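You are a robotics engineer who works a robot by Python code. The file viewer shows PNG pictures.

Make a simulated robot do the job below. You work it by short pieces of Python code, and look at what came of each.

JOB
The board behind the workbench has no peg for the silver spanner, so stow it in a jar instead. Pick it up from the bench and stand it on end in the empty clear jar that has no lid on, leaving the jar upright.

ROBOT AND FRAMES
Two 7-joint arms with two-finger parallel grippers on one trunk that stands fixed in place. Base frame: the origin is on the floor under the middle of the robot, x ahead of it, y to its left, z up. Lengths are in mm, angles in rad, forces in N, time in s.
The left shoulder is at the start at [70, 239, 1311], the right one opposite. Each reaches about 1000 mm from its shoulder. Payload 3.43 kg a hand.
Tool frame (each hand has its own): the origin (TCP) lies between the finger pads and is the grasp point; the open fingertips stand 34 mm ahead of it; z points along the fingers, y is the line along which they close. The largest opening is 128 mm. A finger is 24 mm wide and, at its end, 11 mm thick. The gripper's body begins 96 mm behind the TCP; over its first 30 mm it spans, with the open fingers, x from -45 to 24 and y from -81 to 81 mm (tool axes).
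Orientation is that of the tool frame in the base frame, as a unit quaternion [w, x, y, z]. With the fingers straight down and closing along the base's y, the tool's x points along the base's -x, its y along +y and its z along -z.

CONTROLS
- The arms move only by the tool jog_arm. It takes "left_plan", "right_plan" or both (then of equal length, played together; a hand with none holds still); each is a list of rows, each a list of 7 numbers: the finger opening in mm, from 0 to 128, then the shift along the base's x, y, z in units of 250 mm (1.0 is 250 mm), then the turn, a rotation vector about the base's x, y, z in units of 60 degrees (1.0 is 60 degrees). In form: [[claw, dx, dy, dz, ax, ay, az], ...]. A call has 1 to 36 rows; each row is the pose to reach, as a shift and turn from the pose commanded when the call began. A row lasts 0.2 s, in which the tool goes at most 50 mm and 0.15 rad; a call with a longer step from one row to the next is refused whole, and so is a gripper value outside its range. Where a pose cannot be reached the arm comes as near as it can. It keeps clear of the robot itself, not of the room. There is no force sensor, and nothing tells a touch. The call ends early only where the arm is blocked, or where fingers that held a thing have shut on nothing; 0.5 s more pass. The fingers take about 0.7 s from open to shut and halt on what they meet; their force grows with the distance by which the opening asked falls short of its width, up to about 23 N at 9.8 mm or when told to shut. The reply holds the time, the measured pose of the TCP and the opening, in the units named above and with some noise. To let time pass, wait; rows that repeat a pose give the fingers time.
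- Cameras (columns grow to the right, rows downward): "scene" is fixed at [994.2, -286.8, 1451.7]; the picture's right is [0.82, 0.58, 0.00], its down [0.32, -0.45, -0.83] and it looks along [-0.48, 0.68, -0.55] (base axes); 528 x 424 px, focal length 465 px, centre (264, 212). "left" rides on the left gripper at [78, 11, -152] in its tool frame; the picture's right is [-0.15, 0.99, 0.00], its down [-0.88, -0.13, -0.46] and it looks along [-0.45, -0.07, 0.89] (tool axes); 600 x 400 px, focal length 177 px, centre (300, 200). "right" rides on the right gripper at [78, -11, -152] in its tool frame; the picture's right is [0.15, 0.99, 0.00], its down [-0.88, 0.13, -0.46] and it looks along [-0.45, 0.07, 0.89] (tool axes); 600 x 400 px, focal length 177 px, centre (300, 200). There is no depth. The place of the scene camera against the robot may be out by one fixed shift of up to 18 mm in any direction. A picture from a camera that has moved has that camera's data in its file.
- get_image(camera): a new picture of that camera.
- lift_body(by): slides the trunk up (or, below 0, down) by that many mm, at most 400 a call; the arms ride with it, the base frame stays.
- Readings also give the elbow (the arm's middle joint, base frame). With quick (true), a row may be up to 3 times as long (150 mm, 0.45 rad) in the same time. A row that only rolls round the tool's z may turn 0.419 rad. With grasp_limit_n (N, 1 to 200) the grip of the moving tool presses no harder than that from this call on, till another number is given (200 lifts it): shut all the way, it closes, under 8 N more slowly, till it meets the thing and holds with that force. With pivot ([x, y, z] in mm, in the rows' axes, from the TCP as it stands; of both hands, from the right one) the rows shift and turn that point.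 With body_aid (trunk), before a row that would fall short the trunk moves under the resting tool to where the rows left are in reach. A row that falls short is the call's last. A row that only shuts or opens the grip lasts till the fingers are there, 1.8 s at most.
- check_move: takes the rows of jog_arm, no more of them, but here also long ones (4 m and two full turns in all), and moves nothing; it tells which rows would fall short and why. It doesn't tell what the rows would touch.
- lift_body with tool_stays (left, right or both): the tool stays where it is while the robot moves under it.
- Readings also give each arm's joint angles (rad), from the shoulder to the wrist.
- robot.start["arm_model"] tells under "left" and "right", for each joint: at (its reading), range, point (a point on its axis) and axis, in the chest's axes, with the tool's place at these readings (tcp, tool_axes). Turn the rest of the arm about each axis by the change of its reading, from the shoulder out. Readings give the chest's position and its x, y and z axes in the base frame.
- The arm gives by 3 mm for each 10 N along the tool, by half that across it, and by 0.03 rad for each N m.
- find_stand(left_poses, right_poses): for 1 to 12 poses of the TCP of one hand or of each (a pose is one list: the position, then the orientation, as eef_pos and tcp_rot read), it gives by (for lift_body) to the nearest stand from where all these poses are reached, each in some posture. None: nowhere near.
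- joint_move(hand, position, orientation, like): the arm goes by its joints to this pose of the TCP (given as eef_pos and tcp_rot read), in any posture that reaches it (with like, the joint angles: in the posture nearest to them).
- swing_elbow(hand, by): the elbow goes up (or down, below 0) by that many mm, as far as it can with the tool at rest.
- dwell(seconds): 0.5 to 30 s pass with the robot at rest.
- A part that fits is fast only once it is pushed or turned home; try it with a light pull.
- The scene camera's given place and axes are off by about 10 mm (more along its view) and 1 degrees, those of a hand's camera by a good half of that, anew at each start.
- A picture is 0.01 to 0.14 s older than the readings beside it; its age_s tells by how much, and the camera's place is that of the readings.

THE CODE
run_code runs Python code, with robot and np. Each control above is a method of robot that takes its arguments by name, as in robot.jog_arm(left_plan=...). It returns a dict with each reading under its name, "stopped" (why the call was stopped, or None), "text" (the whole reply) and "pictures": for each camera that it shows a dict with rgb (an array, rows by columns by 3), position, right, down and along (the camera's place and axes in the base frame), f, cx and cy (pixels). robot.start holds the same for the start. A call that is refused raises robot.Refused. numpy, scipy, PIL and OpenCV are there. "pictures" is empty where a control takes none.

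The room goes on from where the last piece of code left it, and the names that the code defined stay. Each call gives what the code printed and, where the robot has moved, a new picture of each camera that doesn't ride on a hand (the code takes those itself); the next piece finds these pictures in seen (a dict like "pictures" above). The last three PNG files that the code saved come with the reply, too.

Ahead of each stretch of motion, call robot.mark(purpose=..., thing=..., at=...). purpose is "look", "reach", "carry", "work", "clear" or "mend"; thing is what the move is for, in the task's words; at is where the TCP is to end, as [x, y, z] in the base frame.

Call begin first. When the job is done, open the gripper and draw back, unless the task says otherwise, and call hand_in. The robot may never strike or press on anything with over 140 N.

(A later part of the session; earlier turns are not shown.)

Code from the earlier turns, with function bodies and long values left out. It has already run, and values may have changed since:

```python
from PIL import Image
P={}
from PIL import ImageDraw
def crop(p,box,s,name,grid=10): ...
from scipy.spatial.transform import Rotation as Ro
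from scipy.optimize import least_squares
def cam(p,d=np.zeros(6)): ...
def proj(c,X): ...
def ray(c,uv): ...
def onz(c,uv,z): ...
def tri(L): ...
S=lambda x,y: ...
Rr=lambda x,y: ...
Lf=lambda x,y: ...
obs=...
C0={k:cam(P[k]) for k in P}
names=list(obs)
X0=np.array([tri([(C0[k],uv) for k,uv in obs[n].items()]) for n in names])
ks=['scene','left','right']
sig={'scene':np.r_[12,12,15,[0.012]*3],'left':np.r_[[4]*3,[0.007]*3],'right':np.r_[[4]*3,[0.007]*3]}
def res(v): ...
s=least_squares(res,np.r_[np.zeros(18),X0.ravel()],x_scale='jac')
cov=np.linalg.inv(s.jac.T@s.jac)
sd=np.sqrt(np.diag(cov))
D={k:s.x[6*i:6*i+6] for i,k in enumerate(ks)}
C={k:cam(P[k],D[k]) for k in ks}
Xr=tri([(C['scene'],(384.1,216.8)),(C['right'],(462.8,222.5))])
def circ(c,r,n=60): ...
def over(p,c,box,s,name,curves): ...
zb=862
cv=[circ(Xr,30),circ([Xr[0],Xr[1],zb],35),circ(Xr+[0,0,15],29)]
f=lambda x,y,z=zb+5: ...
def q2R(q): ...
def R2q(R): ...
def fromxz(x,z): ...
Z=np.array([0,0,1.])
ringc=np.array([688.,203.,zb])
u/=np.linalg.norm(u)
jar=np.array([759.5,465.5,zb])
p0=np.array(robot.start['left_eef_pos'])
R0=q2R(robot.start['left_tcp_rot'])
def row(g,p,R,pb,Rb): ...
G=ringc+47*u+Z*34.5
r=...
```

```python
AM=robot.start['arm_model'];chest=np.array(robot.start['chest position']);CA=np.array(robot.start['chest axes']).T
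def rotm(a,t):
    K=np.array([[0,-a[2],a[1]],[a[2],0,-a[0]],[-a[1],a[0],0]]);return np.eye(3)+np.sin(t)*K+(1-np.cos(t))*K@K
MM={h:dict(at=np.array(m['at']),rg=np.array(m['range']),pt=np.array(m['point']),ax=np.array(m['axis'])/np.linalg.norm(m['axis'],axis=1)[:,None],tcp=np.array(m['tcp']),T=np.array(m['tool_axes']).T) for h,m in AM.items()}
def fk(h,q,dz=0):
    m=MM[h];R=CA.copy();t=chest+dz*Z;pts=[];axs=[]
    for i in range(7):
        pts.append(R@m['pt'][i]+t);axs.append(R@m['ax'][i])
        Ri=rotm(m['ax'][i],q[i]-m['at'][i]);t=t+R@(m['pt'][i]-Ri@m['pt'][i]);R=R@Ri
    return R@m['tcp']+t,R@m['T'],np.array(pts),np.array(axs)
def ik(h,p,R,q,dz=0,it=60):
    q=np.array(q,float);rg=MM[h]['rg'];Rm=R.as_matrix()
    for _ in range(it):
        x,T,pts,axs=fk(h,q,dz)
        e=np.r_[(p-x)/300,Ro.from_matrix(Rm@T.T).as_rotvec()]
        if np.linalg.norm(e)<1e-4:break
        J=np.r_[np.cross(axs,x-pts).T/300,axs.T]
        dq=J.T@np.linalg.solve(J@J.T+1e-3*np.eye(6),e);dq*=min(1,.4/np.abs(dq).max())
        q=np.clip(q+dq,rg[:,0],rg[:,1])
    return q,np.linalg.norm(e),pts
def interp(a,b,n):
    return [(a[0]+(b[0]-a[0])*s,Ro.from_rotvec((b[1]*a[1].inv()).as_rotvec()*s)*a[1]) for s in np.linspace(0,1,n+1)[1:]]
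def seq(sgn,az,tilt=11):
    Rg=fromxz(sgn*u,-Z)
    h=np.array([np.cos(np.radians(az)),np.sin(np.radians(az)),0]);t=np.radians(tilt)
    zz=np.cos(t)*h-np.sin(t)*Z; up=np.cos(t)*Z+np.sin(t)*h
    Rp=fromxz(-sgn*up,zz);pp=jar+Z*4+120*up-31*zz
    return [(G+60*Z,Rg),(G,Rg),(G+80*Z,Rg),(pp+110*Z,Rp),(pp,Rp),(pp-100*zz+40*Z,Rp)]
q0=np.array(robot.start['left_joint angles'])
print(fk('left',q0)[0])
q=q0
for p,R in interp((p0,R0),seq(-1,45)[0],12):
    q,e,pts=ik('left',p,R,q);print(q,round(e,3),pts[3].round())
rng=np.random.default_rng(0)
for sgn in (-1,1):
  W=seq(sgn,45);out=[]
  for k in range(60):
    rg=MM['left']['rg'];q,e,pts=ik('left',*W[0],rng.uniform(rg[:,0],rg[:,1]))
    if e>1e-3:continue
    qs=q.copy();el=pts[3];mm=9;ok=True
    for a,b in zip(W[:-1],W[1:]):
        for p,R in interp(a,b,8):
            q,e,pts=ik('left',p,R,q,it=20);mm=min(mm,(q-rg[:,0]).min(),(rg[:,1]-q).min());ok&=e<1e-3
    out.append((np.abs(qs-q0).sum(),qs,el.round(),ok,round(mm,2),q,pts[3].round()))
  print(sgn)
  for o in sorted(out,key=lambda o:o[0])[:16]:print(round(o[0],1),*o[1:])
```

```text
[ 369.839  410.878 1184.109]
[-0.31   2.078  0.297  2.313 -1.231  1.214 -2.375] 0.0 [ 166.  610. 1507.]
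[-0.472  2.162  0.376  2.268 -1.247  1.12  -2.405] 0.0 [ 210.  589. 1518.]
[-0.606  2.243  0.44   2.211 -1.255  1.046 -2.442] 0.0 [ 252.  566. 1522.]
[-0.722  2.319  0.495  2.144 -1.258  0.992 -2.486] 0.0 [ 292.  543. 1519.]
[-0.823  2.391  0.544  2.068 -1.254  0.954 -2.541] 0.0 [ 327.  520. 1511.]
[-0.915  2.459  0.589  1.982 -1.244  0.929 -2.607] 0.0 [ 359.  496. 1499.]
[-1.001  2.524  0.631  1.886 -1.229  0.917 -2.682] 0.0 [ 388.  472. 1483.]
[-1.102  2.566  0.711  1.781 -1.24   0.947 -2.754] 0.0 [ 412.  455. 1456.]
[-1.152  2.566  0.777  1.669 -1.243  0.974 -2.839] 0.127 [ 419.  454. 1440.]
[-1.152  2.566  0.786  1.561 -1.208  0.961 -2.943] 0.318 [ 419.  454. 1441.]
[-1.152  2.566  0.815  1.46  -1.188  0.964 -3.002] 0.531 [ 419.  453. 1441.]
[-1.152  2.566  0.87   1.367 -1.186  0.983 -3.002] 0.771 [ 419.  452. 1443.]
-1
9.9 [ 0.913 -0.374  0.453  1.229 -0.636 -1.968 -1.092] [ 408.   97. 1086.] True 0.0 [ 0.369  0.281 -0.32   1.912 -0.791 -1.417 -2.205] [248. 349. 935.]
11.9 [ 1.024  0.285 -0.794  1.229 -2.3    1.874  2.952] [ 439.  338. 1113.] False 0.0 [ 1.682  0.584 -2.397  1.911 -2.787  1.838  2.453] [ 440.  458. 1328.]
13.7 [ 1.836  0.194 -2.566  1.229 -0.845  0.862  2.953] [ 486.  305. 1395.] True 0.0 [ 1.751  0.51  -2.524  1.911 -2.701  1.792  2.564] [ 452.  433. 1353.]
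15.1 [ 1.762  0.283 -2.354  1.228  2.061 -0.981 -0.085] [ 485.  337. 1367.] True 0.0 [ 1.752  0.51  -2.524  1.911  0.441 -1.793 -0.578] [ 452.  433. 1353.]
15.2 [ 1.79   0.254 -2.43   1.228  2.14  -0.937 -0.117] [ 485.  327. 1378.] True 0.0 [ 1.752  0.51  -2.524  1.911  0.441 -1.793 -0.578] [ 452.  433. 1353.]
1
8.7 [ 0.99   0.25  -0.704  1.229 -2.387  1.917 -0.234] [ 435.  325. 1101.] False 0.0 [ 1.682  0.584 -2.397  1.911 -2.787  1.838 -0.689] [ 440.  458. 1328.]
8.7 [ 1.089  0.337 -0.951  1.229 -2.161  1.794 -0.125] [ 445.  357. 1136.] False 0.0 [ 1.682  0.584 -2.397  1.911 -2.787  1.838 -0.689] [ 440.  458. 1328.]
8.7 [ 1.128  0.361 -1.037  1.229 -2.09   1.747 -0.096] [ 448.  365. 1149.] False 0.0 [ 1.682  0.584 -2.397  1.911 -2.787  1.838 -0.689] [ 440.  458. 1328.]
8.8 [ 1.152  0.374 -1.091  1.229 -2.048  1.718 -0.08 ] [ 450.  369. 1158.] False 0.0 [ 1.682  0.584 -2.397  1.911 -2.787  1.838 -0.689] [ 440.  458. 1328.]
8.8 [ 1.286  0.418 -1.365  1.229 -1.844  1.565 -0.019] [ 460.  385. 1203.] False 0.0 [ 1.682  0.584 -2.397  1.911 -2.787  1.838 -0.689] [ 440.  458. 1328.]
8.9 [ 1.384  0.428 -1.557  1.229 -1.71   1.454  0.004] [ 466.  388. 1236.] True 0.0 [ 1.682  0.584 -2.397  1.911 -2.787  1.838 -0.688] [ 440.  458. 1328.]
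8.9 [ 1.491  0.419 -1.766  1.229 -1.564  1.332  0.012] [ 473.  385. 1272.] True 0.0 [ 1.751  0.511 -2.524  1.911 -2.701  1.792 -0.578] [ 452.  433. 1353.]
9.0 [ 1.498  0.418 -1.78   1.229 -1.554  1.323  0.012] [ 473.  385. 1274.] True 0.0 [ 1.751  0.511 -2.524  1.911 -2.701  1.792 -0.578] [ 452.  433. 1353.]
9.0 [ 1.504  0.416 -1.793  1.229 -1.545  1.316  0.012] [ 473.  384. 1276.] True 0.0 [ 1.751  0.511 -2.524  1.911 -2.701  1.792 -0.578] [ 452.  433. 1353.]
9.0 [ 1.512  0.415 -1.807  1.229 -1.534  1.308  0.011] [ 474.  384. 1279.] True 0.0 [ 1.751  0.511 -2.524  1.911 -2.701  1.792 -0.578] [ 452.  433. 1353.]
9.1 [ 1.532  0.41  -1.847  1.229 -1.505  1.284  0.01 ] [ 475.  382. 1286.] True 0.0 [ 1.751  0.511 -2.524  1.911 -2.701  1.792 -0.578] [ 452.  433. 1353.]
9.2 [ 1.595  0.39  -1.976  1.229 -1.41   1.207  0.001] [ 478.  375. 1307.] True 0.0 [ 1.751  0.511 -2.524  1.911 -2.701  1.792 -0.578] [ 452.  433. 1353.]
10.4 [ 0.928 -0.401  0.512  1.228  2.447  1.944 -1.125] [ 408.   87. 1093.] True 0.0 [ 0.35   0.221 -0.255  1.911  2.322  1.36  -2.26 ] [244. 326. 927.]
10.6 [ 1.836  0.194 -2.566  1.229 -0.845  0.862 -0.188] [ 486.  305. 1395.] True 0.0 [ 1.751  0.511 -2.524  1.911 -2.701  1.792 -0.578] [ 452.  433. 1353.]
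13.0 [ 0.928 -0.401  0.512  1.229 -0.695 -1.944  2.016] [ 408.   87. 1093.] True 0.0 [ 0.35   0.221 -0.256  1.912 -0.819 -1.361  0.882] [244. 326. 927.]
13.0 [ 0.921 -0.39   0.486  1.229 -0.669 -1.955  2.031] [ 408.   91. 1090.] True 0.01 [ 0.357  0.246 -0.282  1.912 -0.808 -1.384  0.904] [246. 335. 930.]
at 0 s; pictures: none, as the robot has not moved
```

```python
pr=np.array(robot.start['right_eef_pos']);Rr0=q2R(robot.start['right_tcp_rot']);qr=np.array(robot.start['right_joint angles'])
rg=MM['right']['rg']
for sgn in (-1,):
 for dz in (0,-100,-180):
  for az in (45,60,75):
    W=[(pr+dz*Z,Rr0)]+seq(sgn,az);q=qr;mm=9;me=0;L=[]
    for a,b in zip(W[:-1],W[1:]):
        for p,R in interp(a,b,16):
            q,e,pts=ik('right',p,R,q,dz,it=30);mm=min(mm,(q-rg[:,0]).min(),(rg[:,1]-q).min());me=max(me,e)
        L.append((q.copy(),pts[3].round()))
    print(sgn,dz,az,round(mm,2),round(me,3));
    for i in (1,3,4):print('    ',*L[i])
for az in (45,60):
    W=seq(-1,az)
    print(robot.check_move(right_plan=[row(40,p,R,pr,Rr0) for p,R in W])['text'])
    print(robot.find_stand(right_poses=[list(p)+R2q(R) for p,R in W])['text'])
```

```text
-1 0 45 0.0 4.553
     [ 1.298 -0.401 -1.592  0.035 -1.7    1.341 -1.756] [ 449.  -65. 1207.]
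     [ 2.684 -0.401 -1.598  0.035 -1.509  2.007 -2.863] [ 209.  -42. 1666.]
     [ 1.792 -0.401 -1.075  0.035 -0.886  1.487 -2.684] [ 442.  -45. 1401.]
-1 0 60 0.0 4.808
     [ 1.298 -0.401 -1.592  0.035 -1.7    1.341 -1.756] [ 449.  -65. 1207.]
     [ 1.22  -0.401 -1.245  0.376 -1.135  0.173 -1.037] [ 433.  -43. 1189.]
     [ 1.094 -0.401 -0.358  0.035 -1.107  0.34  -2.087] [ 413.  -55. 1128.]
-1 0 75 0.0 0.758
     [ 1.298 -0.401 -1.592  0.035 -1.7    1.341 -1.756] [ 449.  -65. 1207.]
     [ 1.146 -0.401 -0.691  0.394 -1.437  0.569 -1.309] [ 450.  -57. 1226.]
     [ 0.922 -0.401 -0.592  0.435 -1.486  0.556 -1.516] [ 428.  -60. 1153.]
-1 -100 45 0.0 0.97
     [ 1.452 -0.401 -1.577  0.188 -1.638  1.473 -1.671] [ 449.  -42. 1165.]
     [ 1.413 -0.401 -1.494  0.672 -2.862  0.421  1.165] [ 447.  -42. 1152.]
     [ 1.605 -0.401 -2.566  0.764 -2.862  0.524  2.648] [ 458.  -55. 1196.]
-1 -100 60 0.0 0.585
     [ 1.452 -0.401 -1.577  0.188 -1.638  1.473 -1.671] [ 449.  -42. 1165.]
     [ 1.423 -0.401 -1.461  0.53  -1.568  0.173 -0.227] [ 448.  -42. 1158.]
     [ 1.191 -0.401 -1.217  0.393 -1.169  0.174 -1.047] [ 431.  -45. 1081.]
-1 -100 75 0.0 4.905
     [ 1.452 -0.401 -1.577  0.188 -1.638  1.473 -1.671] [ 449.  -42. 1165.]
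     [ 1.474 -0.401 -0.902  0.035 -0.928  0.672 -1.472] [ 455.  -48. 1193.]
     [ 1.243 -0.401 -0.515  0.035 -1.28   0.631 -1.68 ] [ 427.  -52. 1062.]
-1 -180 45 0.0 0.405
     [ 1.574 -0.401 -1.572  0.266 -1.567  1.573 -1.629] [ 452.  -42. 1132.]
     [ 1.569 -0.401 -1.502  0.694 -2.659  0.465  1.065] [ 452.  -42. 1132.]
     [ 1.469 -0.401 -1.778  0.652 -2.862  0.378  1.555] [ 449.  -42. 1085.]
-1 -180 60 0.0 2.441
     [ 1.574 -0.401 -1.572  0.266 -1.567  1.573 -1.629] [ 452.  -42. 1132.]
     [ 2.1   -0.401 -1.085  0.035 -0.695  1.994 -2.465] [ 393.  -45. 1337.]
     [ 1.672 -0.401 -1.245  0.035 -0.346  1.877 -2.196] [ 449.  -43. 1180.]
-1 -180 75 0.0 4.778
     [ 1.574 -0.401 -1.572  0.266 -1.567  1.573 -1.629] [ 452.  -42. 1132.]
     [ 1.633 -0.401 -0.895  0.035 -0.922  0.729 -1.377] [ 453.  -48. 1175.]
     [ 1.399 -0.401 -0.932  0.078 -0.937  0.621 -1.475] [ 454.  -49. 1100.]
right hand would fall short: row 1, 2, 3, 4, 5, 6 (row 1: joint 2 at its end (1 is at the shoulder); short by 13.0 mm and 0.035 rad; another posture of the arm reaches the last pose; with body_aid the robot looks for a place from which the rows are in reach)
by: None
right hand would fall short: row 1, 2, 3, 4, 5, 6 (row 1: joint 2 at its end (1 is at the shoulder); short by 13.0 mm and 0.035 rad; another posture of the arm reaches the last pose; with body_aid the robot looks for a place from which the rows are in reach)
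by: None
at 0 s; pictures: scene
```

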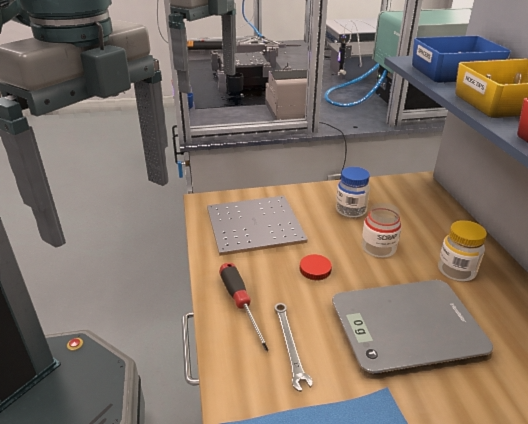

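```python
rg=MM['left']['rg']
def ikfix(h,p,R,q,dz=0,fix=2,it=80):
    q=np.array(q,float);Rm=R.as_matrix();idx=[i for i in range(7) if i!=fix]
    for _ in range(it):
        x,T,pts,axs=fk(h,q,dz)
        e=np.r_[(p-x)/300,Ro.from_matrix(Rm@T.T).as_rotvec()]
        if np.linalg.norm(e)<1e-4:break
        J=np.r_[np.cross(axs,x-pts).T/300,axs.T][:,idx]
        dq=J.T@np.linalg.solve(J@J.T+1e-4*np.eye(6),e);dq*=min(1,.3/np.abs(dq).max())
        q[idx]+=dq
    return q,np.linalg.norm(e),pts
for dz in (0,-150):
 for az in (0,15,30,45,55):
  W=seq(1,az)
  for q3 in (-1.2,-1.8,-2.4):
    q,e,pts=ikfix('left',*W[0],[1.45,.42,q3,1.23,-1.6,1.37,0],dz);Q=[q]
    for a,b in zip(W[:-1],W[1:]):
        for p,R in interp(a,b,10):
            q,e,pts=ikfix('left',p,R,q,dz);Q.append(q)
    Q=np.array(Q)
    print(dz,az,q3,'above',Q[30].round(2),'in',Q[40].round(2),'q5',Q[:,4].min().round(2),Q[:,4].max().round(2),'q6',Q[:,5].min().round(2),Q[:,5].max().round(2),'q7',Q[:,6].min().round(2),Q[:,6].max().round(2))
for qe in ([1.49,.42,-1.77,1.23,-1.56,1.33,0.01],[1.49,.42,-1.77,1.23,1.58,-1.33,0.01]):
    pe=fk('left',qe)[0];print()
    for s_ in np.linspace(0,1,9):
        x,T,pts,_=fk('left',q0+(np.array(qe)-q0)*s_);d=(pe-p0)/np.linalg.norm(pe-p0)
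        print(x.round(),T[:,2].round(2),pts[3].round(),np.linalg.norm(np.cross(x-p0,d)).round())
```

```text
0 0 -1.2 above [ 0.94  1.19 -1.2   1.8  -3.31  0.59 -1.56] in [ 0.76  1.08 -1.2   1.64 -3.7   0.55 -1.26] q5 -3.7 -1.94 q6 0.55 1.83 q7 -1.56 -0.04
0 0 -1.8 above [ 1.39  1.2  -1.8   1.8  -3.48  0.64 -1.21] in [ 1.18  1.1  -1.8   1.64 -3.8   0.69 -0.92] q5 -3.8 -1.52 q6 0.64 1.54 q7 -1.21 0.02
0 0 -2.4 above [ 1.82  1.09 -2.4   1.8  -3.61  0.74 -0.85] in [ 1.57  0.98 -2.4   1.64 -3.82  0.86 -0.6 ] q5 -3.82 -1.02 q6 0.74 1.25 q7 -0.88 -0.1
0 15 -1.2 above [ 0.95  1.09 -1.2   1.86 -3.3   0.99 -1.58] in [ 0.78  1.   -1.2   1.7  -3.55  0.92 -1.39] q5 -3.55 -1.94 q6 0.92 1.89 q7 -1.58 -0.04
0 15 -1.8 above [ 1.39  1.1  -1.8   1.86 -3.32  1.03 -1.28] in [ 1.19  1.01 -1.8   1.7  -3.53  1.02 -1.08] q5 -3.53 -1.52 q6 1.02 1.63 q7 -1.28 0.02
0 15 -2.4 above [ 1.81  0.98 -2.4   1.86 -3.32  1.09 -0.94] in [ 1.57  0.88 -2.4   1.7  -3.47  1.14 -0.75] q5 -3.47 -1.02 q6 0.9 1.36 q7 -0.94 -0.1
0 30 -1.2 above [ 0.98  0.96 -1.2   1.84 -3.31  1.35 -1.58] in [ 0.81  0.87 -1.2   1.67 -3.49  1.25 -1.43] q5 -3.49 -1.94 q6 1.25 1.95 q7 -1.58 -0.04
0 30 -1.8 above [ 1.4   0.97 -1.8   1.84 -3.2   1.38 -1.27] in [ 1.2   0.89 -1.8   1.67 -3.36  1.34 -1.12] q5 -3.36 -1.52 q6 1.25 1.72 q7 -1.27 0.02
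0 30 -2.4 above [ 1.8   0.83 -2.4   1.84 -3.07  1.38 -0.91] in [ 1.57  0.75 -2.4   1.67 -3.18  1.38 -0.76] q5 -3.18 -1.02 q6 0.9 1.67 q7 -0.91 -0.1
0 45 -1.2 above [ 1.01  0.81 -1.2   1.74 -3.33  1.64 -1.57] in [ 0.85  0.74 -1.2   1.57 -3.47  1.53 -1.44] q5 -3.47 -1.94 q6 1.53 2.02 q7 -1.57 -0.04
0 45 -1.8 above [ 1.42  0.83 -1.8   1.74 -3.08  1.66 -1.23] in [ 1.23  0.76 -1.8   1.57 -3.19  1.59 -1.1 ] q5 -3.19 -1.52 q6 1.25 1.91 q7 -1.23 0.02
0 45 -2.4 above [ 1.79  0.67 -2.4   1.74 -2.8   1.58 -0.85] in [ 1.56  0.6  -2.4   1.57 -2.88  1.55 -0.72] q5 -2.88 -1.02 q6 0.9 1.84 q7 -0.85 -0.1
0 55 -1.2 above [ 1.04  0.72 -1.2   1.63 -3.34  1.79 -1.56] in [ 0.89  0.64 -1.2   1.45 -3.45  1.67 -1.42] q5 -3.48 -1.94 q6 1.58 2.07 q7 -1.56 -0.04
0 55 -1.8 above [ 1.43  0.74 -1.8   1.63 -2.99  1.8  -1.19] in [ 1.24  0.66 -1.8   1.45 -3.08  1.72 -1.07] q5 -3.08 -1.52 q6 1.25 2.03 q7 -1.19 0.02
0 55 -2.4 above [ 1.77  0.57 -2.4   1.63 -2.62  1.66 -0.81] in [ 1.56  0.51 -2.4   1.45 -2.69  1.62 -0.7 ] q5 -2.69 -1.02 q6 0.9 1.87 q7 -0.81 -0.1
-150 0 -1.2 above [ 1.24  1.25 -1.2   1.9  -2.8   0.68 -1.96] in [ 1.01  1.21 -1.2   1.85 -3.17  0.61 -1.67] q5 -3.17 -1.77 q6 0.61 1.98 q7 -1.96 0.01
-150 0 -1.8 above [ 1.72  1.26 -1.8   1.9  -2.94  0.63 -1.67] in [ 1.48  1.22 -1.8   1.84 -3.34  0.63 -1.33] q5 -3.34 -1.35 q6 0.63 1.63 q7 -1.67 0.02
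-150 0 -2.4 above [ 2.17  1.16 -2.4   1.9  -3.14  0.61 -1.28] in [ 1.91  1.12 -2.4   1.84 -3.5   0.7  -0.95] q5 -3.5 -0.86 q6 0.61 1.23 q7 -1.37 -0.13
-150 15 -1.2 above [ 1.25  1.14 -1.2   1.96 -2.95  1.09 -1.81] in [ 1.02  1.11 -1.2   1.9  -3.2   1.02 -1.64] q5 -3.2 -1.77 q6 1.02 2.04 q7 -1.81 0.01
-150 15 -1.8 above [ 1.71  1.16 -1.8   1.96 -2.97  1.04 -1.55] in [ 1.48  1.13 -1.8   1.9  -3.23  1.04 -1.35] q5 -3.23 -1.35 q6 1.04 1.71 q7 -1.55 0.02
-150 15 -2.4 above [ 2.15  1.04 -2.4   1.96 -3.01  1.   -1.23] in [ 1.9   1.   -2.4   1.9  -3.25  1.06 -1.02] q5 -3.25 -0.86 q6 1.0 1.34 q7 -1.23 -0.13
-150 30 -1.2 above [ 1.27  1.   -1.2   1.93 -3.04  1.45 -1.76] in [ 1.05  0.98 -1.2   1.88 -3.23  1.38 -1.63] q5 -3.23 -1.77 q6 1.38 2.11 q7 -1.76 0.01
-150 30 -1.8 above [ 1.71  1.02 -1.8   1.93 -2.94  1.41 -1.47] in [ 1.48  0.99 -1.8   1.88 -3.13  1.39 -1.32] q5 -3.13 -1.35 q6 1.39 1.8 q7 -1.47 0.02
-150 30 -2.4 above [ 2.12  0.88 -2.4   1.93 -2.84  1.32 -1.13] in [ 1.88  0.85 -2.4   1.88 -3.02  1.37 -0.97] q5 -3.02 -0.86 q6 1.05 1.62 q7 -1.13 -0.13
-150 45 -1.2 above [ 1.28  0.85 -1.2   1.83 -3.12  1.74 -1.74] in [ 1.08  0.83 -1.2   1.78 -3.27  1.67 -1.61] q5 -3.27 -1.77 q6 1.67 2.18 q7 -1.74 0.01
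-150 45 -1.8 above [ 1.7   0.87 -1.8   1.83 -2.88  1.7  -1.4 ] in [ 1.49  0.85 -1.8   1.78 -3.03  1.67 -1.27] q5 -3.03 -1.35 q6 1.4 1.98 q7 -1.4 0.02
-150 45 -2.4 above [ 2.09  0.71 -2.4   1.83 -2.63  1.55 -1.03] in [ 1.87  0.69 -2.4   1.78 -2.76  1.58 -0.89] q5 -2.76 -0.86 q6 1.05 1.81 q7 -1.03 -0.13
-150 55 -1.2 above [ 1.3   0.75 -1.2   1.72 -3.18  1.9  -1.72] in [ 1.11  0.73 -1.2   1.67 -3.3   1.83 -1.6 ] q5 -3.31 -1.77 q6 1.76 2.22 q7 -1.72 0.01
-150 55 -1.8 above [ 1.7   0.77 -1.8   1.72 -2.83  1.85 -1.35] in [ 1.5   0.75 -1.8   1.67 -2.95  1.82 -1.23] q5 -2.95 -1.35 q6 1.4 2.1 q7 -1.35 0.02
-150 55 -2.4 above [ 2.06  0.61 -2.4   1.72 -2.49  1.66 -0.99] in [ 1.85  0.59 -2.4   1.67 -2.59  1.67 -0.85] q5 -2.59 -0.86 q6 1.05 1.86 q7 -0.99 -0.13

[ 370.  411. 1184.] [ 0. -0. -1.] [ 119.  627. 1490.] 4.0
[ 398.  449. 1150.] [ 0.06 -0.17 -0.98] [  92.  657. 1409.] 53.0
[ 430.  462. 1096.] [ 0.09 -0.32 -0.95] [  98.  668. 1324.] 99.0
[ 471.  441. 1035.] [ 0.07 -0.43 -0.9 ] [ 136.  660. 1248.] 127.0
[518. 390. 980.] [ 0.02 -0.5  -0.87] [ 199.  632. 1192.] 132.0
[566. 321. 941.] [-0.06 -0.5  -0.87] [ 277.  588. 1167.] 118.0
[612. 252. 921.] [-0.11 -0.41 -0.91] [ 356.  530. 1174.] 93.0
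[661. 199. 923.] [-0.11 -0.24 -0.97] [ 425.  461. 1211.] 59.0
[719. 170. 955.] [-0. -0. -1.] [ 472.  385. 1271.] 0.0

[ 370.  411. 1184.] [ 0. -0. -1.] [ 119.  627. 1490.] 4.0
[ 420.  348. 1197.] [ 0.15 -0.6  -0.79] [  92.  657. 1409.] 55.0
[ 513.  339. 1242.] [ 0.44 -0.84 -0.33] [  98.  668. 1324.] 128.0
[ 622.  377. 1249.] [ 0.71 -0.7   0.01] [ 136.  660. 1248.] 200.0
[ 724.  400. 1185.] [ 0.89 -0.45  0.  ] [ 199.  632. 1192.] 238.0
[ 793.  363. 1079.] [ 0.91 -0.31 -0.28] [ 277.  588. 1167.] 218.0
[808. 283. 984.] [ 0.72 -0.28 -0.64] [ 356.  530. 1174.] 146.0
[774. 209. 937.] [ 0.37 -0.2  -0.91] [ 425.  461. 1211.] 63.0
[719. 170. 954.] [-0.  0. -1.] [ 472.  385. 1271.] 0.0
at 0 s; pictures: none, as the robot has not moved
```

```python
for tilt in (15,):
 for az in (45,52,60):
  W=seq(1,az,tilt)
  for q3 in (-2.0,-2.2,-2.4):
    q,e,pts=ikfix('left',*W[0],[1.45,.42,q3,1.23,-1.6,1.37,0]);Q=[q]
    for a,b in zip(W[:-1],W[1:]):
        for p,R in interp(a,b,10):
            q,e,pts=ikfix('left',p,R,q);Q.append(q)
    Q=np.array(Q)
    print(az,q3,'in',Q[40].round(2),'q5',Q[:,4].min().round(2),'q6',Q[:,5].max().round(2))
Rg=fromxz(u,-Z)
for hh in (70,100):
  qe,e,_=ikfix('left',G+hh*Z,Rg,[1.45,.42,-2.25,1.23,-1.6,1.37,0]);print(qe,e)
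  pe=G+hh*Z
  for s_ in np.linspace(0,1,11):
    x,T,pts,_=fk('left',q0+(qe-q0)*s_);d=(pe-p0)/np.linalg.norm(pe-p0)
    low=min((x+T@[a,b,34])[2] for a in (-12,12) for b in (-75,75))
    print(x.round(),round(low),T[:,2].round(2),pts[3].round(),np.linalg.norm(np.cross(x-p0,d)).round())
```

```text
45 -2.0 in [ 1.38  0.74 -2.    1.56 -3.02  1.53 -1.01] q5 -3.02 q6 1.84
45 -2.2 in [ 1.49  0.69 -2.2   1.56 -2.93  1.51 -0.88] q5 -2.93 q6 1.81
45 -2.4 in [ 1.59  0.62 -2.4   1.56 -2.83  1.47 -0.75] q5 -2.83 q6 1.75
52 -2.0 in [ 1.38  0.68 -2.    1.49 -2.93  1.61 -0.98] q5 -2.93 q6 1.92
52 -2.2 in [ 1.49  0.63 -2.2   1.49 -2.81  1.58 -0.86] q5 -2.81 q6 1.86
52 -2.4 in [ 1.59  0.55 -2.4   1.49 -2.7   1.53 -0.74] q5 -2.7 q6 1.78
60 -2.0 in [ 1.39  0.61 -2.    1.39 -2.82  1.69 -0.96] q5 -2.82 q6 1.97
60 -2.2 in [ 1.49  0.56 -2.2   1.39 -2.69  1.64 -0.84] q5 -2.69 q6 1.9
60 -2.4 in [ 1.58  0.48 -2.4   1.39 -2.55  1.58 -0.73] q5 -2.55 q6 1.8
[ 1.736  0.322 -2.25   1.238 -1.172  1.052 -0.051] 4.471966149087966e-08
[ 370.  411. 1184.] 1150 [ 0. -0. -1.] [ 119.  627. 1490.] 4.0
[ 387.  434. 1151.] 1104 [ 0.03 -0.19 -0.98] [  92.  654. 1421.] 38.0
[ 409.  437. 1106.] 1050 [ 0.05 -0.37 -0.93] [  92.  667. 1347.] 73.0
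[ 438.  415. 1056.] 1001 [ 0.04 -0.51 -0.86] [ 117.  666. 1279.] 98.0
[ 473.  370. 1009.] 964 [ 0.   -0.61 -0.79] [ 163.  650. 1223.] 109.0
[507. 310. 970.] 933 [-0.07 -0.66 -0.75] [ 226.  621. 1189.] 113.0
[539. 247. 941.] 891 [-0.14 -0.64 -0.75] [ 295.  581. 1179.] 117.0
[569. 193. 922.] 862 [-0.21 -0.57 -0.8 ] [ 363.  532. 1194.] 122.0
[605. 160. 913.] 852 [-0.22 -0.43 -0.88] [ 420.  476. 1233.] 115.0
[654. 153. 923.] 870 [-0.15 -0.23 -0.96] [ 462.  415. 1290.] 78.0
[721. 169. 967.] 932 [ 0.  0. -1.] [ 482.  351. 1359.] 0.0
[ 1.787  0.329 -2.25   1.259 -1.145  1.081 -0.053] 1.3528731026353757e-07
[ 370.  411. 1184.] 1150 [ 0. -0. -1.] [ 119.  627. 1490.] 4.0
[ 386.  434. 1153.] 1105 [ 0.03 -0.19 -0.98] [  92.  654. 1421.] 37.0
[ 408.  436. 1110.] 1053 [ 0.05 -0.37 -0.93] [  91.  667. 1348.] 72.0
[ 438.  413. 1062.] 1007 [ 0.04 -0.51 -0.86] [ 117.  666. 1280.] 96.0
[ 473.  368. 1019.] 973 [ 0.   -0.61 -0.79] [ 164.  650. 1226.] 109.0
[509. 308. 984.] 948 [-0.07 -0.66 -0.75] [ 228.  622. 1194.] 114.0
[541. 245. 959.] 909 [-0.15 -0.65 -0.75] [ 298.  583. 1187.] 118.0
[572. 192. 943.] 884 [-0.21 -0.57 -0.8 ] [ 365.  534. 1205.] 123.0
[608. 159. 938.] 877 [-0.22 -0.43 -0.88] [ 422.  478. 1247.] 115.0
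[656. 152. 951.] 898 [-0.15 -0.23 -0.96] [ 461.  418. 1308.] 78.0
[721. 169. 997.] 962 [ 0.  0. -1.] [ 479.  354. 1379.] 0.0
at 0 s; pictures: none, as the robot has not moved
```

```python
pe=G+165*Z
qe,e,_=ikfix('left',pe,Rg,[1.8,.35,-2.3,1.23,-1.1,1.1,0]);print(qe,e)
lows=[]
for s_ in np.linspace(0,1,21):
    x,T,pts,_=fk('left',q0+(qe-q0)*s_);lows.append((x[2],min((x+T@[a,b,34])[2] for a in (-12,12) for b in (-75,75))))
print(np.min(lows,0),pe)
assert np.min(lows,0)[1]>925
robot.mark(purpose='reach',thing='silver spanner',at=[float(v) for v in G])
try:
    r=robot.joint_move(hand='left',position=[float(v) for v in pe],orientation=[float(v) for v in R2q(Rg)],like=[float(v) for v in qe]);print(r['text'])
    r1=robot.get_image(camera='left');P['left1']=r1['pictures']['left']
    Image.fromarray(P['left1']['rgb']).resize((1200,800),Image.LANCZOS).save('a.png')
except robot.Refused as e: print('refused',e)
```

```text
[ 1.913  0.319 -2.3    1.282 -1.032  1.12  -0.09 ] 1.0245915796757241e-07
[983.658 922.372] [ 720.617  169.161 1061.5  ]
Traceback (most recent call last):
  File "code10", line 7, in <module>
    assert np.min(lows,0)[1]>925
           ^^^^^^^^^^^^^^^^^^^^^
AssertionError
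at 0 s; pictures: none, as the robot has not moved
```

```python
pe=G+180*Z
qe,e,_=ikfix('left',pe,Rg,[1.8,.35,-2.25,1.23,-1.1,1.1,0]);print(qe,e)
lows=[]
for s_ in np.linspace(0,1,21):
    x,T,pts,_=fk('left',q0+(qe-q0)*s_);lows.append((x[2],min((x+T@[a,b,34])[2] for a in (-12,12) for b in (-75,75))))
print(np.min(lows,0),pe)
assert np.min(lows,0)[1]>925
robot.mark(purpose='reach',thing='silver spanner',at=[float(v) for v in G])
try:
    r=robot.joint_move(hand='left',position=[float(v) for v in pe],orientation=[float(v) for v in R2q(Rg)],like=[float(v) for v in qe]);print(r['text'])
    r1=robot.get_image(camera='left');P['left1']=r1['pictures']['left']
    Image.fromarray(P['left1']['rgb']).resize((1200,800),Image.LANCZOS).save('a.png')
except robot.Refused as e: print('refused',e)
```

```text
[ 1.915  0.337 -2.25   1.283 -1.061  1.166 -0.078] 6.42292621555009e-08
[995.499 935.52 ] [ 720.617  169.161 1076.5  ]
time: 7.0
left_eef_pos: [720.7, 169.8, 1075.8]
left_tcp_rot: [0.0, 0.921, -0.39, 0.0]
left_finger_gap: 127.6
left_joint angles: [1.908, 0.361, -2.208, 1.314, -1.105, 1.185, -0.042]
left_elbow: [463.2, 369.9, 1428.4]
right_eef_pos: [622.9, -43.1, 1216.4]
right_tcp_rot: [0.0, -0.001, 1.0, -0.001]
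right_finger_gap: 127.9
right_joint angles: [1.716, 0.319, -1.396, 1.538, -1.44, 1.794, -1.897]
right_elbow: [480.2, -341.7, 1376.4]
trunk travel left (down, up): [-791.0, 149.0]
chest position: [5.6, 1.2, 1310.3]
chest axes: [[1.0, 0.0, -0.0051], [0.0, 1.0, -0.0003], [0.0051, 0.0003, 1.0]]
at 7 s; pictures: scene, a.png
```

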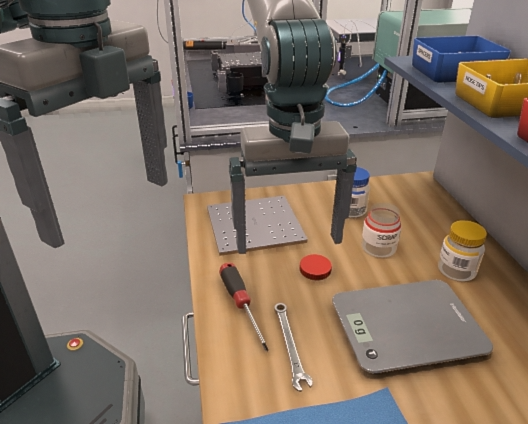

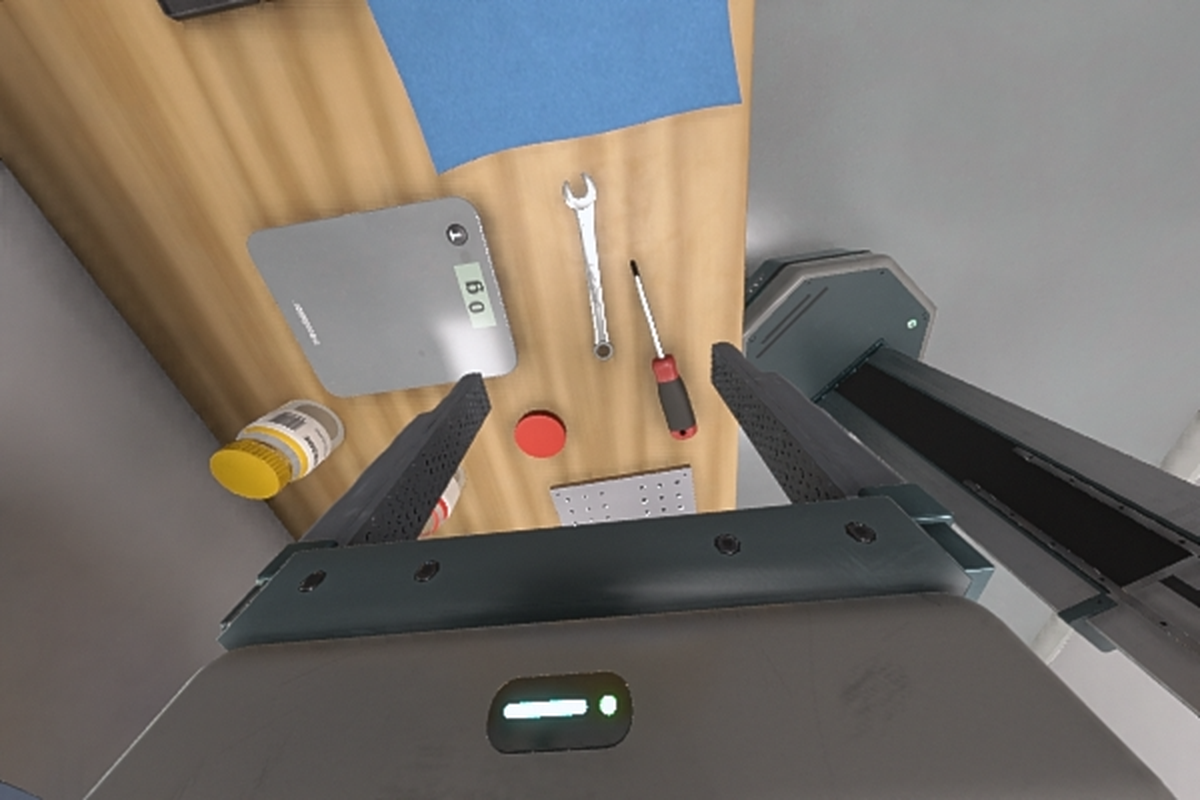

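```python
pc,Rc=pe.copy(),Rg
P['scene1']=seen['scene']
for az in (45,52,58,65):
    W=seq(1,az,15)
    print(az,robot.check_move(left_plan=[row(40,p,R,pc,Rc) for p,R in W])['text'])
def avg(c,n=6):
    L=[robot.get_image(camera=c) for _ in range(n)];ps=[l['pictures'][c] for l in L]
    p=dict(ps[0])
    for k in ('position','right','down','along'): p[k]=np.mean([x[k] for x in ps],0)
    p['rgb']=np.mean([x['rgb'] for x in ps],0).round().astype(np.uint8)
    print(c,np.std([x['position'] for x in ps],0),L[-1].keys())
    return p
P['left1']=avg('left');P['scene1']=avg('scene')
crop(P['left1'],(200,70,390,265),6,'a.png',20)
crop(P['scene1'],(215,140,375,265),7,'b.png',20)
crop(P['left1'],(95,170,255,280),6,'c.png',20)
```

```text
45 every row is in reach
52 every row is in reach
58 every row is in reach
65 every row is in reach
left [0. 0. 0.] dict_keys(['stopped', 'text', 'taken', 'pictures'])
scene [0. 0. 0.] dict_keys(['stopped', 'text', 'taken', 'pictures'])
at 7 s; pictures: scene, a.png, b.png, c.png
```

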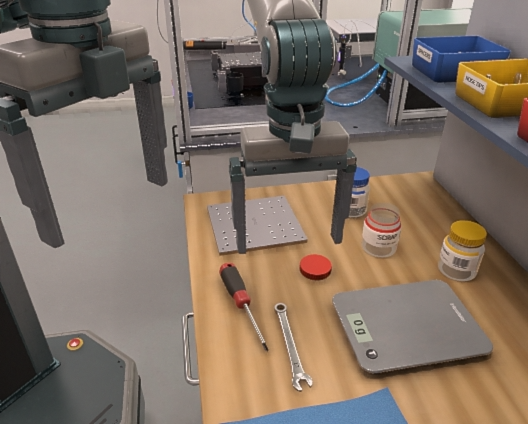

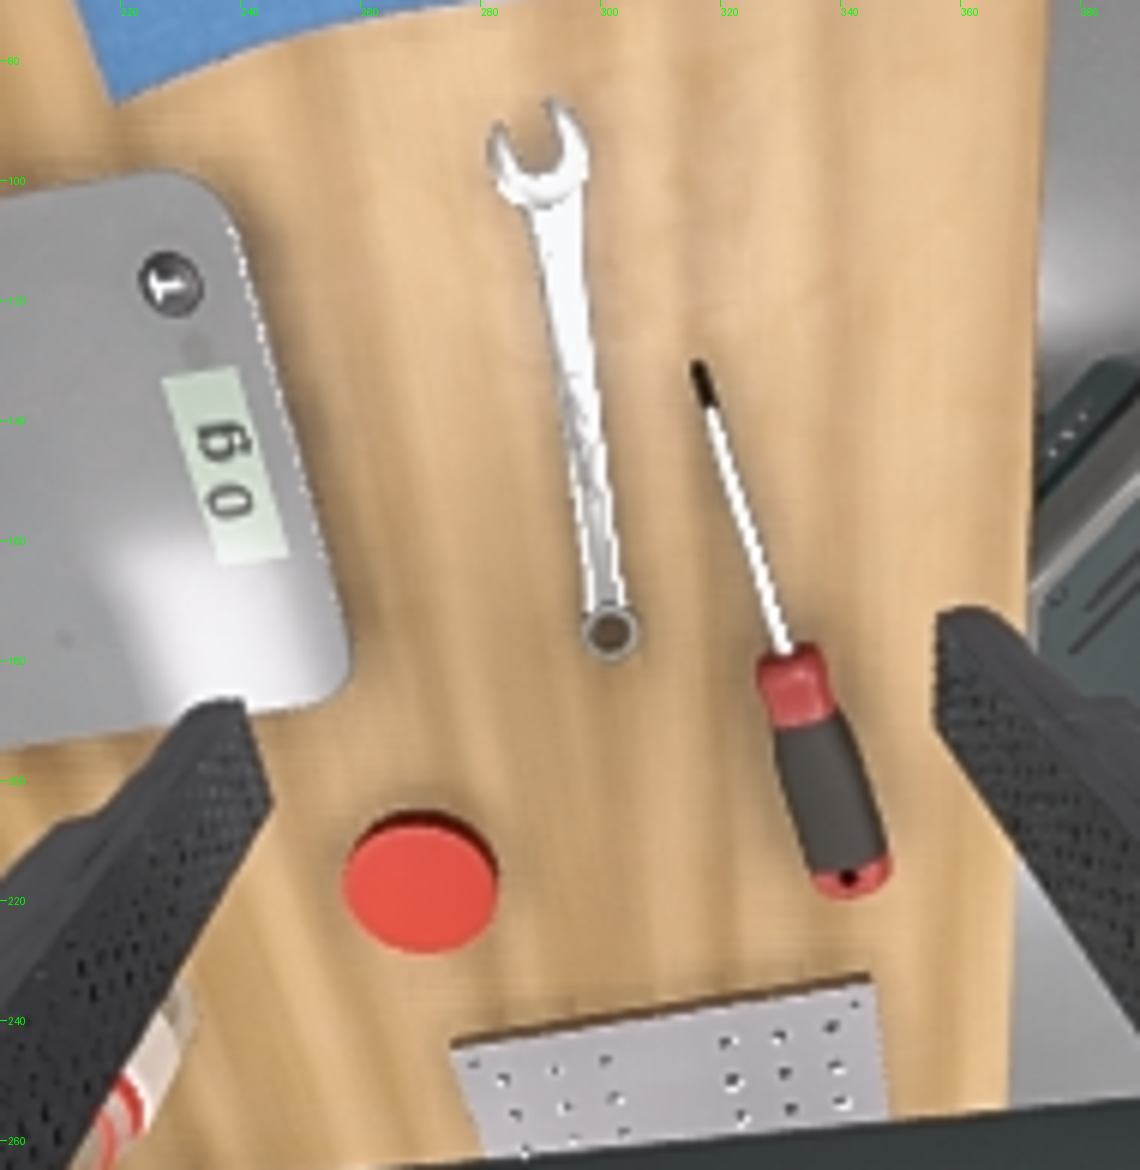

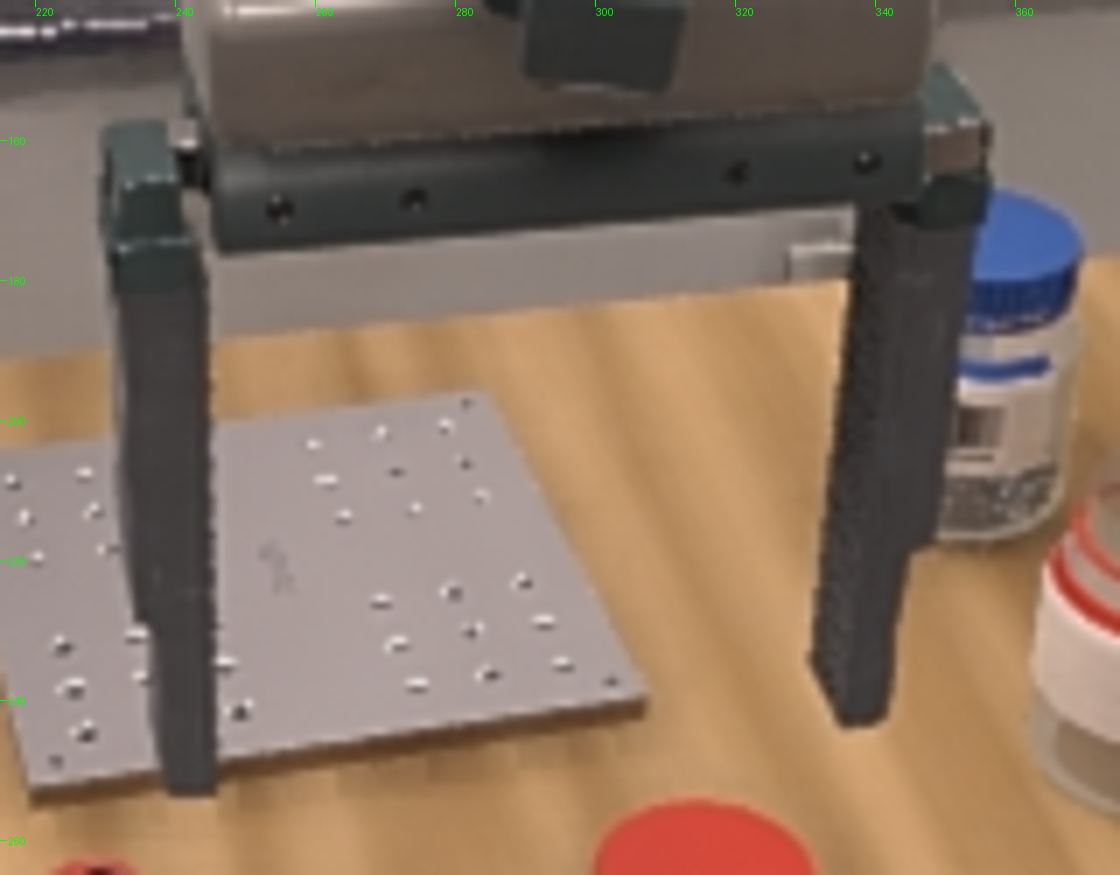

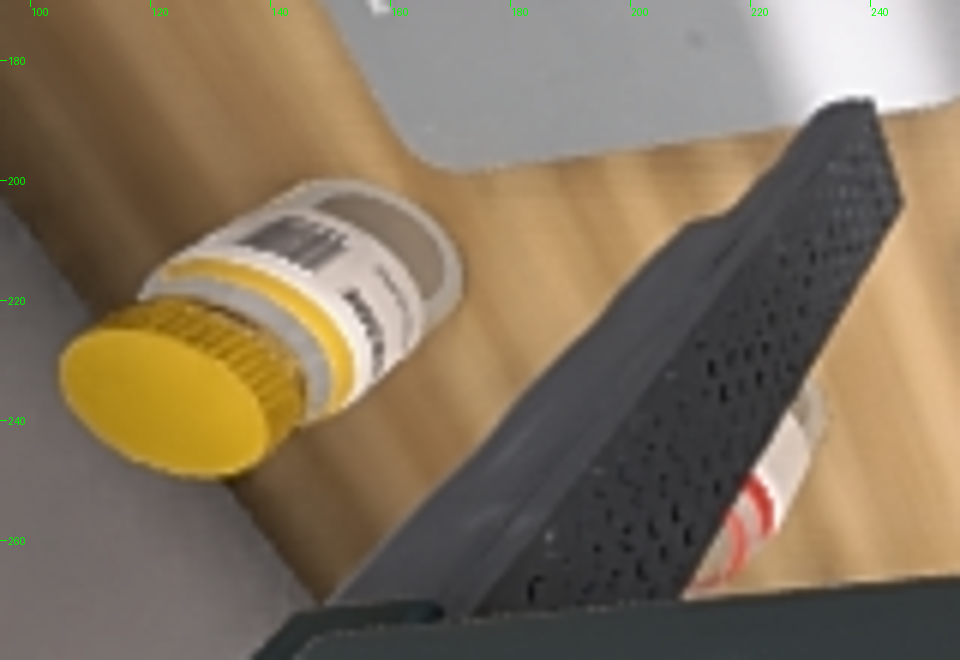

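```python
L1=lambda x,y:(200+x/6,70+y/6);S1=lambda x,y:(215+x/7,140+y/7);S2=lambda x,y:(255+x/10,295+y/10)
for n,xy in dict(C=(451,1051),D=(873,982),redlid=(420,889),ring=(609,633),sdtip=(696,361),T=(171,285),cloth=(115,105),jaw=(538,173)).items(): obs[n]['left1']=L1(*xy)
obs['jaw']['scene']=S2(472,838);obs['jaw'].pop('right')
obs['yellow']['left1']=(95+164/6,170+402/6)
obs['disp1']=dict(scene=S(664,660),left1=L1(221,566));obs['disp2']=dict(scene=S(719,652),left1=L1(221,566));
obs['disp1']['left1']=L1(290,555)
obs['disp3']=dict(scene=S(772,763),left1=L1(161,379));obs['disp4']=dict(scene=S(714,771),left1=L1(236,366))
obs['sdhole']=dict(scene=S(199,461),left1=L1(849,877),right=Rr(372,511),left=Lf(205,747))
obs['jarring']=dict(scene=(384.1,216.8),right=(462.8,222.5))
toolpose={'left':(p0,R0),'right':(pr,Rr0),'left1':(np.array(r['left_eef_pos']),q2R(r['left_tcp_rot']))}
# (picture, pose key, sign of x, y, pixel)
fo=[('left1','left1',1,-63.8,L1(243,700)),('left1','left1',-1,-63.8,L1(273,801)),('left1','left1',1,63.8,L1(937,613)),('left1','left1',-1,63.8,L1(935,722)),
('scene','left1',1,63.8,S1(217,797)),('scene','left1',1,-63.8,S1(842,728)),('scene','left1',-1,-63.8,S1(811,665)),
('right','right',1,64,Rr(183,724)),('right','right',-1,64,Rr(164,790)),('right','right',1,-64,(243.7,173.7)),('right','right',-1,-64,(243.3,191.5))]
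def BA(show=True):
    global C,D,XX
    names=list(obs);pics=sorted({k for n in names for k in obs[n]});hp=[k for k in pics if k.startswith('left')]
    base=lambda k:k.rstrip('0123456789')
    n0=19+6*len(hp)
    def cams(v):
        out={}
        for k in pics:
            d=v[6*ks.index(base(k)):][:6].copy()
            if k in hp:d+=v[19+6*hp.index(k):][:6]
            out[k]=cam(P[k],d)
        return out
    def res(v):
        Cs=cams(v);X=v[n0:].reshape(-1,3);r=[]
        for n,x in zip(names,X):
            for k,uv in obs[n].items(): r+=list((proj(Cs[k],x)-uv)/0.4)
        for k,tp,sx,y,uv in fo:
            p,R=toolpose[tp];r+=list((proj(Cs[k],p+R.apply([sx*v[18],y,34]))-uv)/0.6)
        for i,k in enumerate(ks): r+=list(v[6*i:6*i+6]/sig[k])
        r.append((v[18]-11.5)/1.5)
        r+=list((v[19:n0].reshape(-1,6)/np.r_[[.5]*3,[.0015]*3]).ravel())
        zs=np.array([X[names.index(n)][2] for n in 'ABCD']);r+=list((zs-zs.mean())/0.3)
        return np.array(r)
    X0=np.array([tri([(cam(P[k]),uv) for k,uv in obs[n].items()]) for n in names])
    v0=np.r_[np.zeros(n0),X0.ravel()];v0[18]=11.5
    s=least_squares(res,v0,x_scale='jac',loss='soft_l1',f_scale=2)
    C=cams(s.x);D={k:s.x[6*i:6*i+6] for i,k in enumerate(ks)};XX=dict(zip(names,s.x[n0:].reshape(-1,3)))
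    sd=np.sqrt(np.diag(np.linalg.inv(s.jac.T@s.jac)))
    print(s.cost,len(s.fun)-len(s.x),s.x[18]);print(s.x[:18].reshape(3,6))
    for n,e in zip(names,sd[n0:].reshape(-1,3)): print(n,XX[n].round(1),e.round(1),max(np.abs(proj(C[k],XX[n])-uv).max() for k,uv in obs[n].items()).round(1))
    for k,tp,sx,y,uv in fo:
        p,R=toolpose[tp];print(k,(proj(C[k],p+R.apply([sx*s.x[18],y,34]))-uv).round(1),end='; ')
BA()
```

```text
34.743734827783896 83 10.900329978097005
[[-6.054  0.314  1.779 -0.006  0.012  0.005]
 [-0.837 -3.78   3.43  -0.006  0.007 -0.019]
 [-2.972 -2.222 -1.747 -0.002  0.012 -0.008]]
A [375.8 377.9 868.4] [1.1 1.2 1.6] 0.3
B [497.3 514.9 868.5] [1.2 1.3 1.6] 0.6
C [628.9 398.5 868.4] [0.9 1.  1.6] 0.3
D [507.2 260.5 868.3] [0.9 0.9 1.6] 0.6
corner [287.8 395.2 859.8] [1.3 1.5 2.3] 0.5
redlid [685.  332.9 871. ] [0.8 1.1 1.7] 0.2
ring [688.6 203.3 868.4] [0.8 0.8 1.6] 0.4
sdtip [720.1 116.  864.3] [0.8 0.7 1.6] 0.4
blue [648.1 565.1 953.8] [1.4 1.5 1.7] 0.7
T [860.3 191.9 878. ] [0.9 1.  1.8] 0.3
cloth [900.  163.2 859.3] [1.  1.1 1.8] 0.9
yellow [909.7 486.7 955.1] [1.3 2.7 2.3] 0.4
jaw [790.6 103.4 862.6] [0.8 0.9 1.8] 0.0
disp1 [792.2 243.1 876.8] [0.8 1.5 2.3] 0.0
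disp2 [809.  260.5 876.5] [0.8 1.6 2.3] 0.1
disp3 [851.2 218.4 875.9] [0.8 1.2 2. ] 0.1
disp4 [834.3 201.  876.7] [0.8 1.1 2. ] 0.1
sdhole [564.  220.8 890.1] [0.9 0.8 1.5] 0.8
jarring [757.8 469.6 935. ] [1.1 2.5 2.3] 0.2
left1 [-0.  -0.4]; left1 [ 0.2 -0.2]; left1 [-0.7  0.1]; left1 [-0.6  0.2]; scene [ 0.7 -0.8]; scene [-0.4 -0.2]; scene [-0.4 -0.1]; right [ 0.1 -0.4]; right [-0.6 -0.6]; right [-0.3  0.2]; right [-0.2  0.3];
at 7 s; pictures: none, as the robot has not moved
```

```python
zb=859.
a=onz(C['left1'],L1(605,595),zb+5);b=onz(C['left1'],L1(560,235),zb+4);print(a,b,(b-a)/np.linalg.norm(b-a))
u=(b-a)*[1,1,0];u/=np.linalg.norm(u)
rc=a+u*((XX['ring']-a)@u);G=rc+47*u;G[2]=zb+34.5;Rg=fromxz(u,-Z);print(G,u)
gc=128.
def go(path,gs,**kw):
    global pc,Rc,gc,r
    rows=[row(g,p,R,pc,Rc) for (p,R),g in zip(path,gs)]
    r=robot.jog_arm(left_plan=rows,**kw);pc,Rc=path[-1];pc=np.array(pc);gc=gs[-1]
    print(r['stopped'],r['time'],r['left_eef_pos'],r['left_tcp_rot'],r['left_finger_gap'],r['left_joint angles'],'aim',pc,np.round(R2q(Rc),3))
ease=lambda s:s*s*(3-2*s)
def line(p,R,g,n,**kw):
    ss=ease(np.linspace(0,1,n+1)[1:]);rv=(R*Rc.inv()).as_rotvec()
    go([(pc+(p-pc)*s,Ro.from_rotvec(rv*s)*Rc) for s in ss],[gc+(g-gc)*min(1,(i+1)/max(1,n-1)) for i in range(n)],**kw)
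robot.mark(purpose='reach',thing='silver spanner',at=[float(v) for v in G])
line(G+28*Z,Rg,40,7)
r2=r;P['left2']=avg('left');P['scene2']=avg('scene')
crop(P['left2'],(190,30,390,265),5,'a.png',20)
crop(P['scene2'],(225,270,345,400),8,'b.png',20)
crop(P['left2'],(100,30,260,200),6,'c.png',20)
```

```text
[697.437 194.714 864.   ] [775.827 112.845 863.   ] [ 0.692 -0.722 -0.009]
[721.444 169.641 893.5  ] [ 0.692 -0.722 -0.   ]
None 8.9 [720.1, 168.2, 922.0] [0.002, 0.919, -0.393, -0.001] 39.8 [1.627, 0.34, -2.169, 1.218, -1.292, 1.049, -0.021] aim [721.444 169.641 921.5  ] [ 0.     0.92  -0.393  0.   ]
left [0. 0. 0.] dict_keys(['stopped', 'text', 'taken', 'pictures'])
scene [0. 0. 0.] dict_keys(['stopped', 'text', 'taken', 'pictures'])
at 9 s; pictures: scene, a.png, b.png, c.png
```

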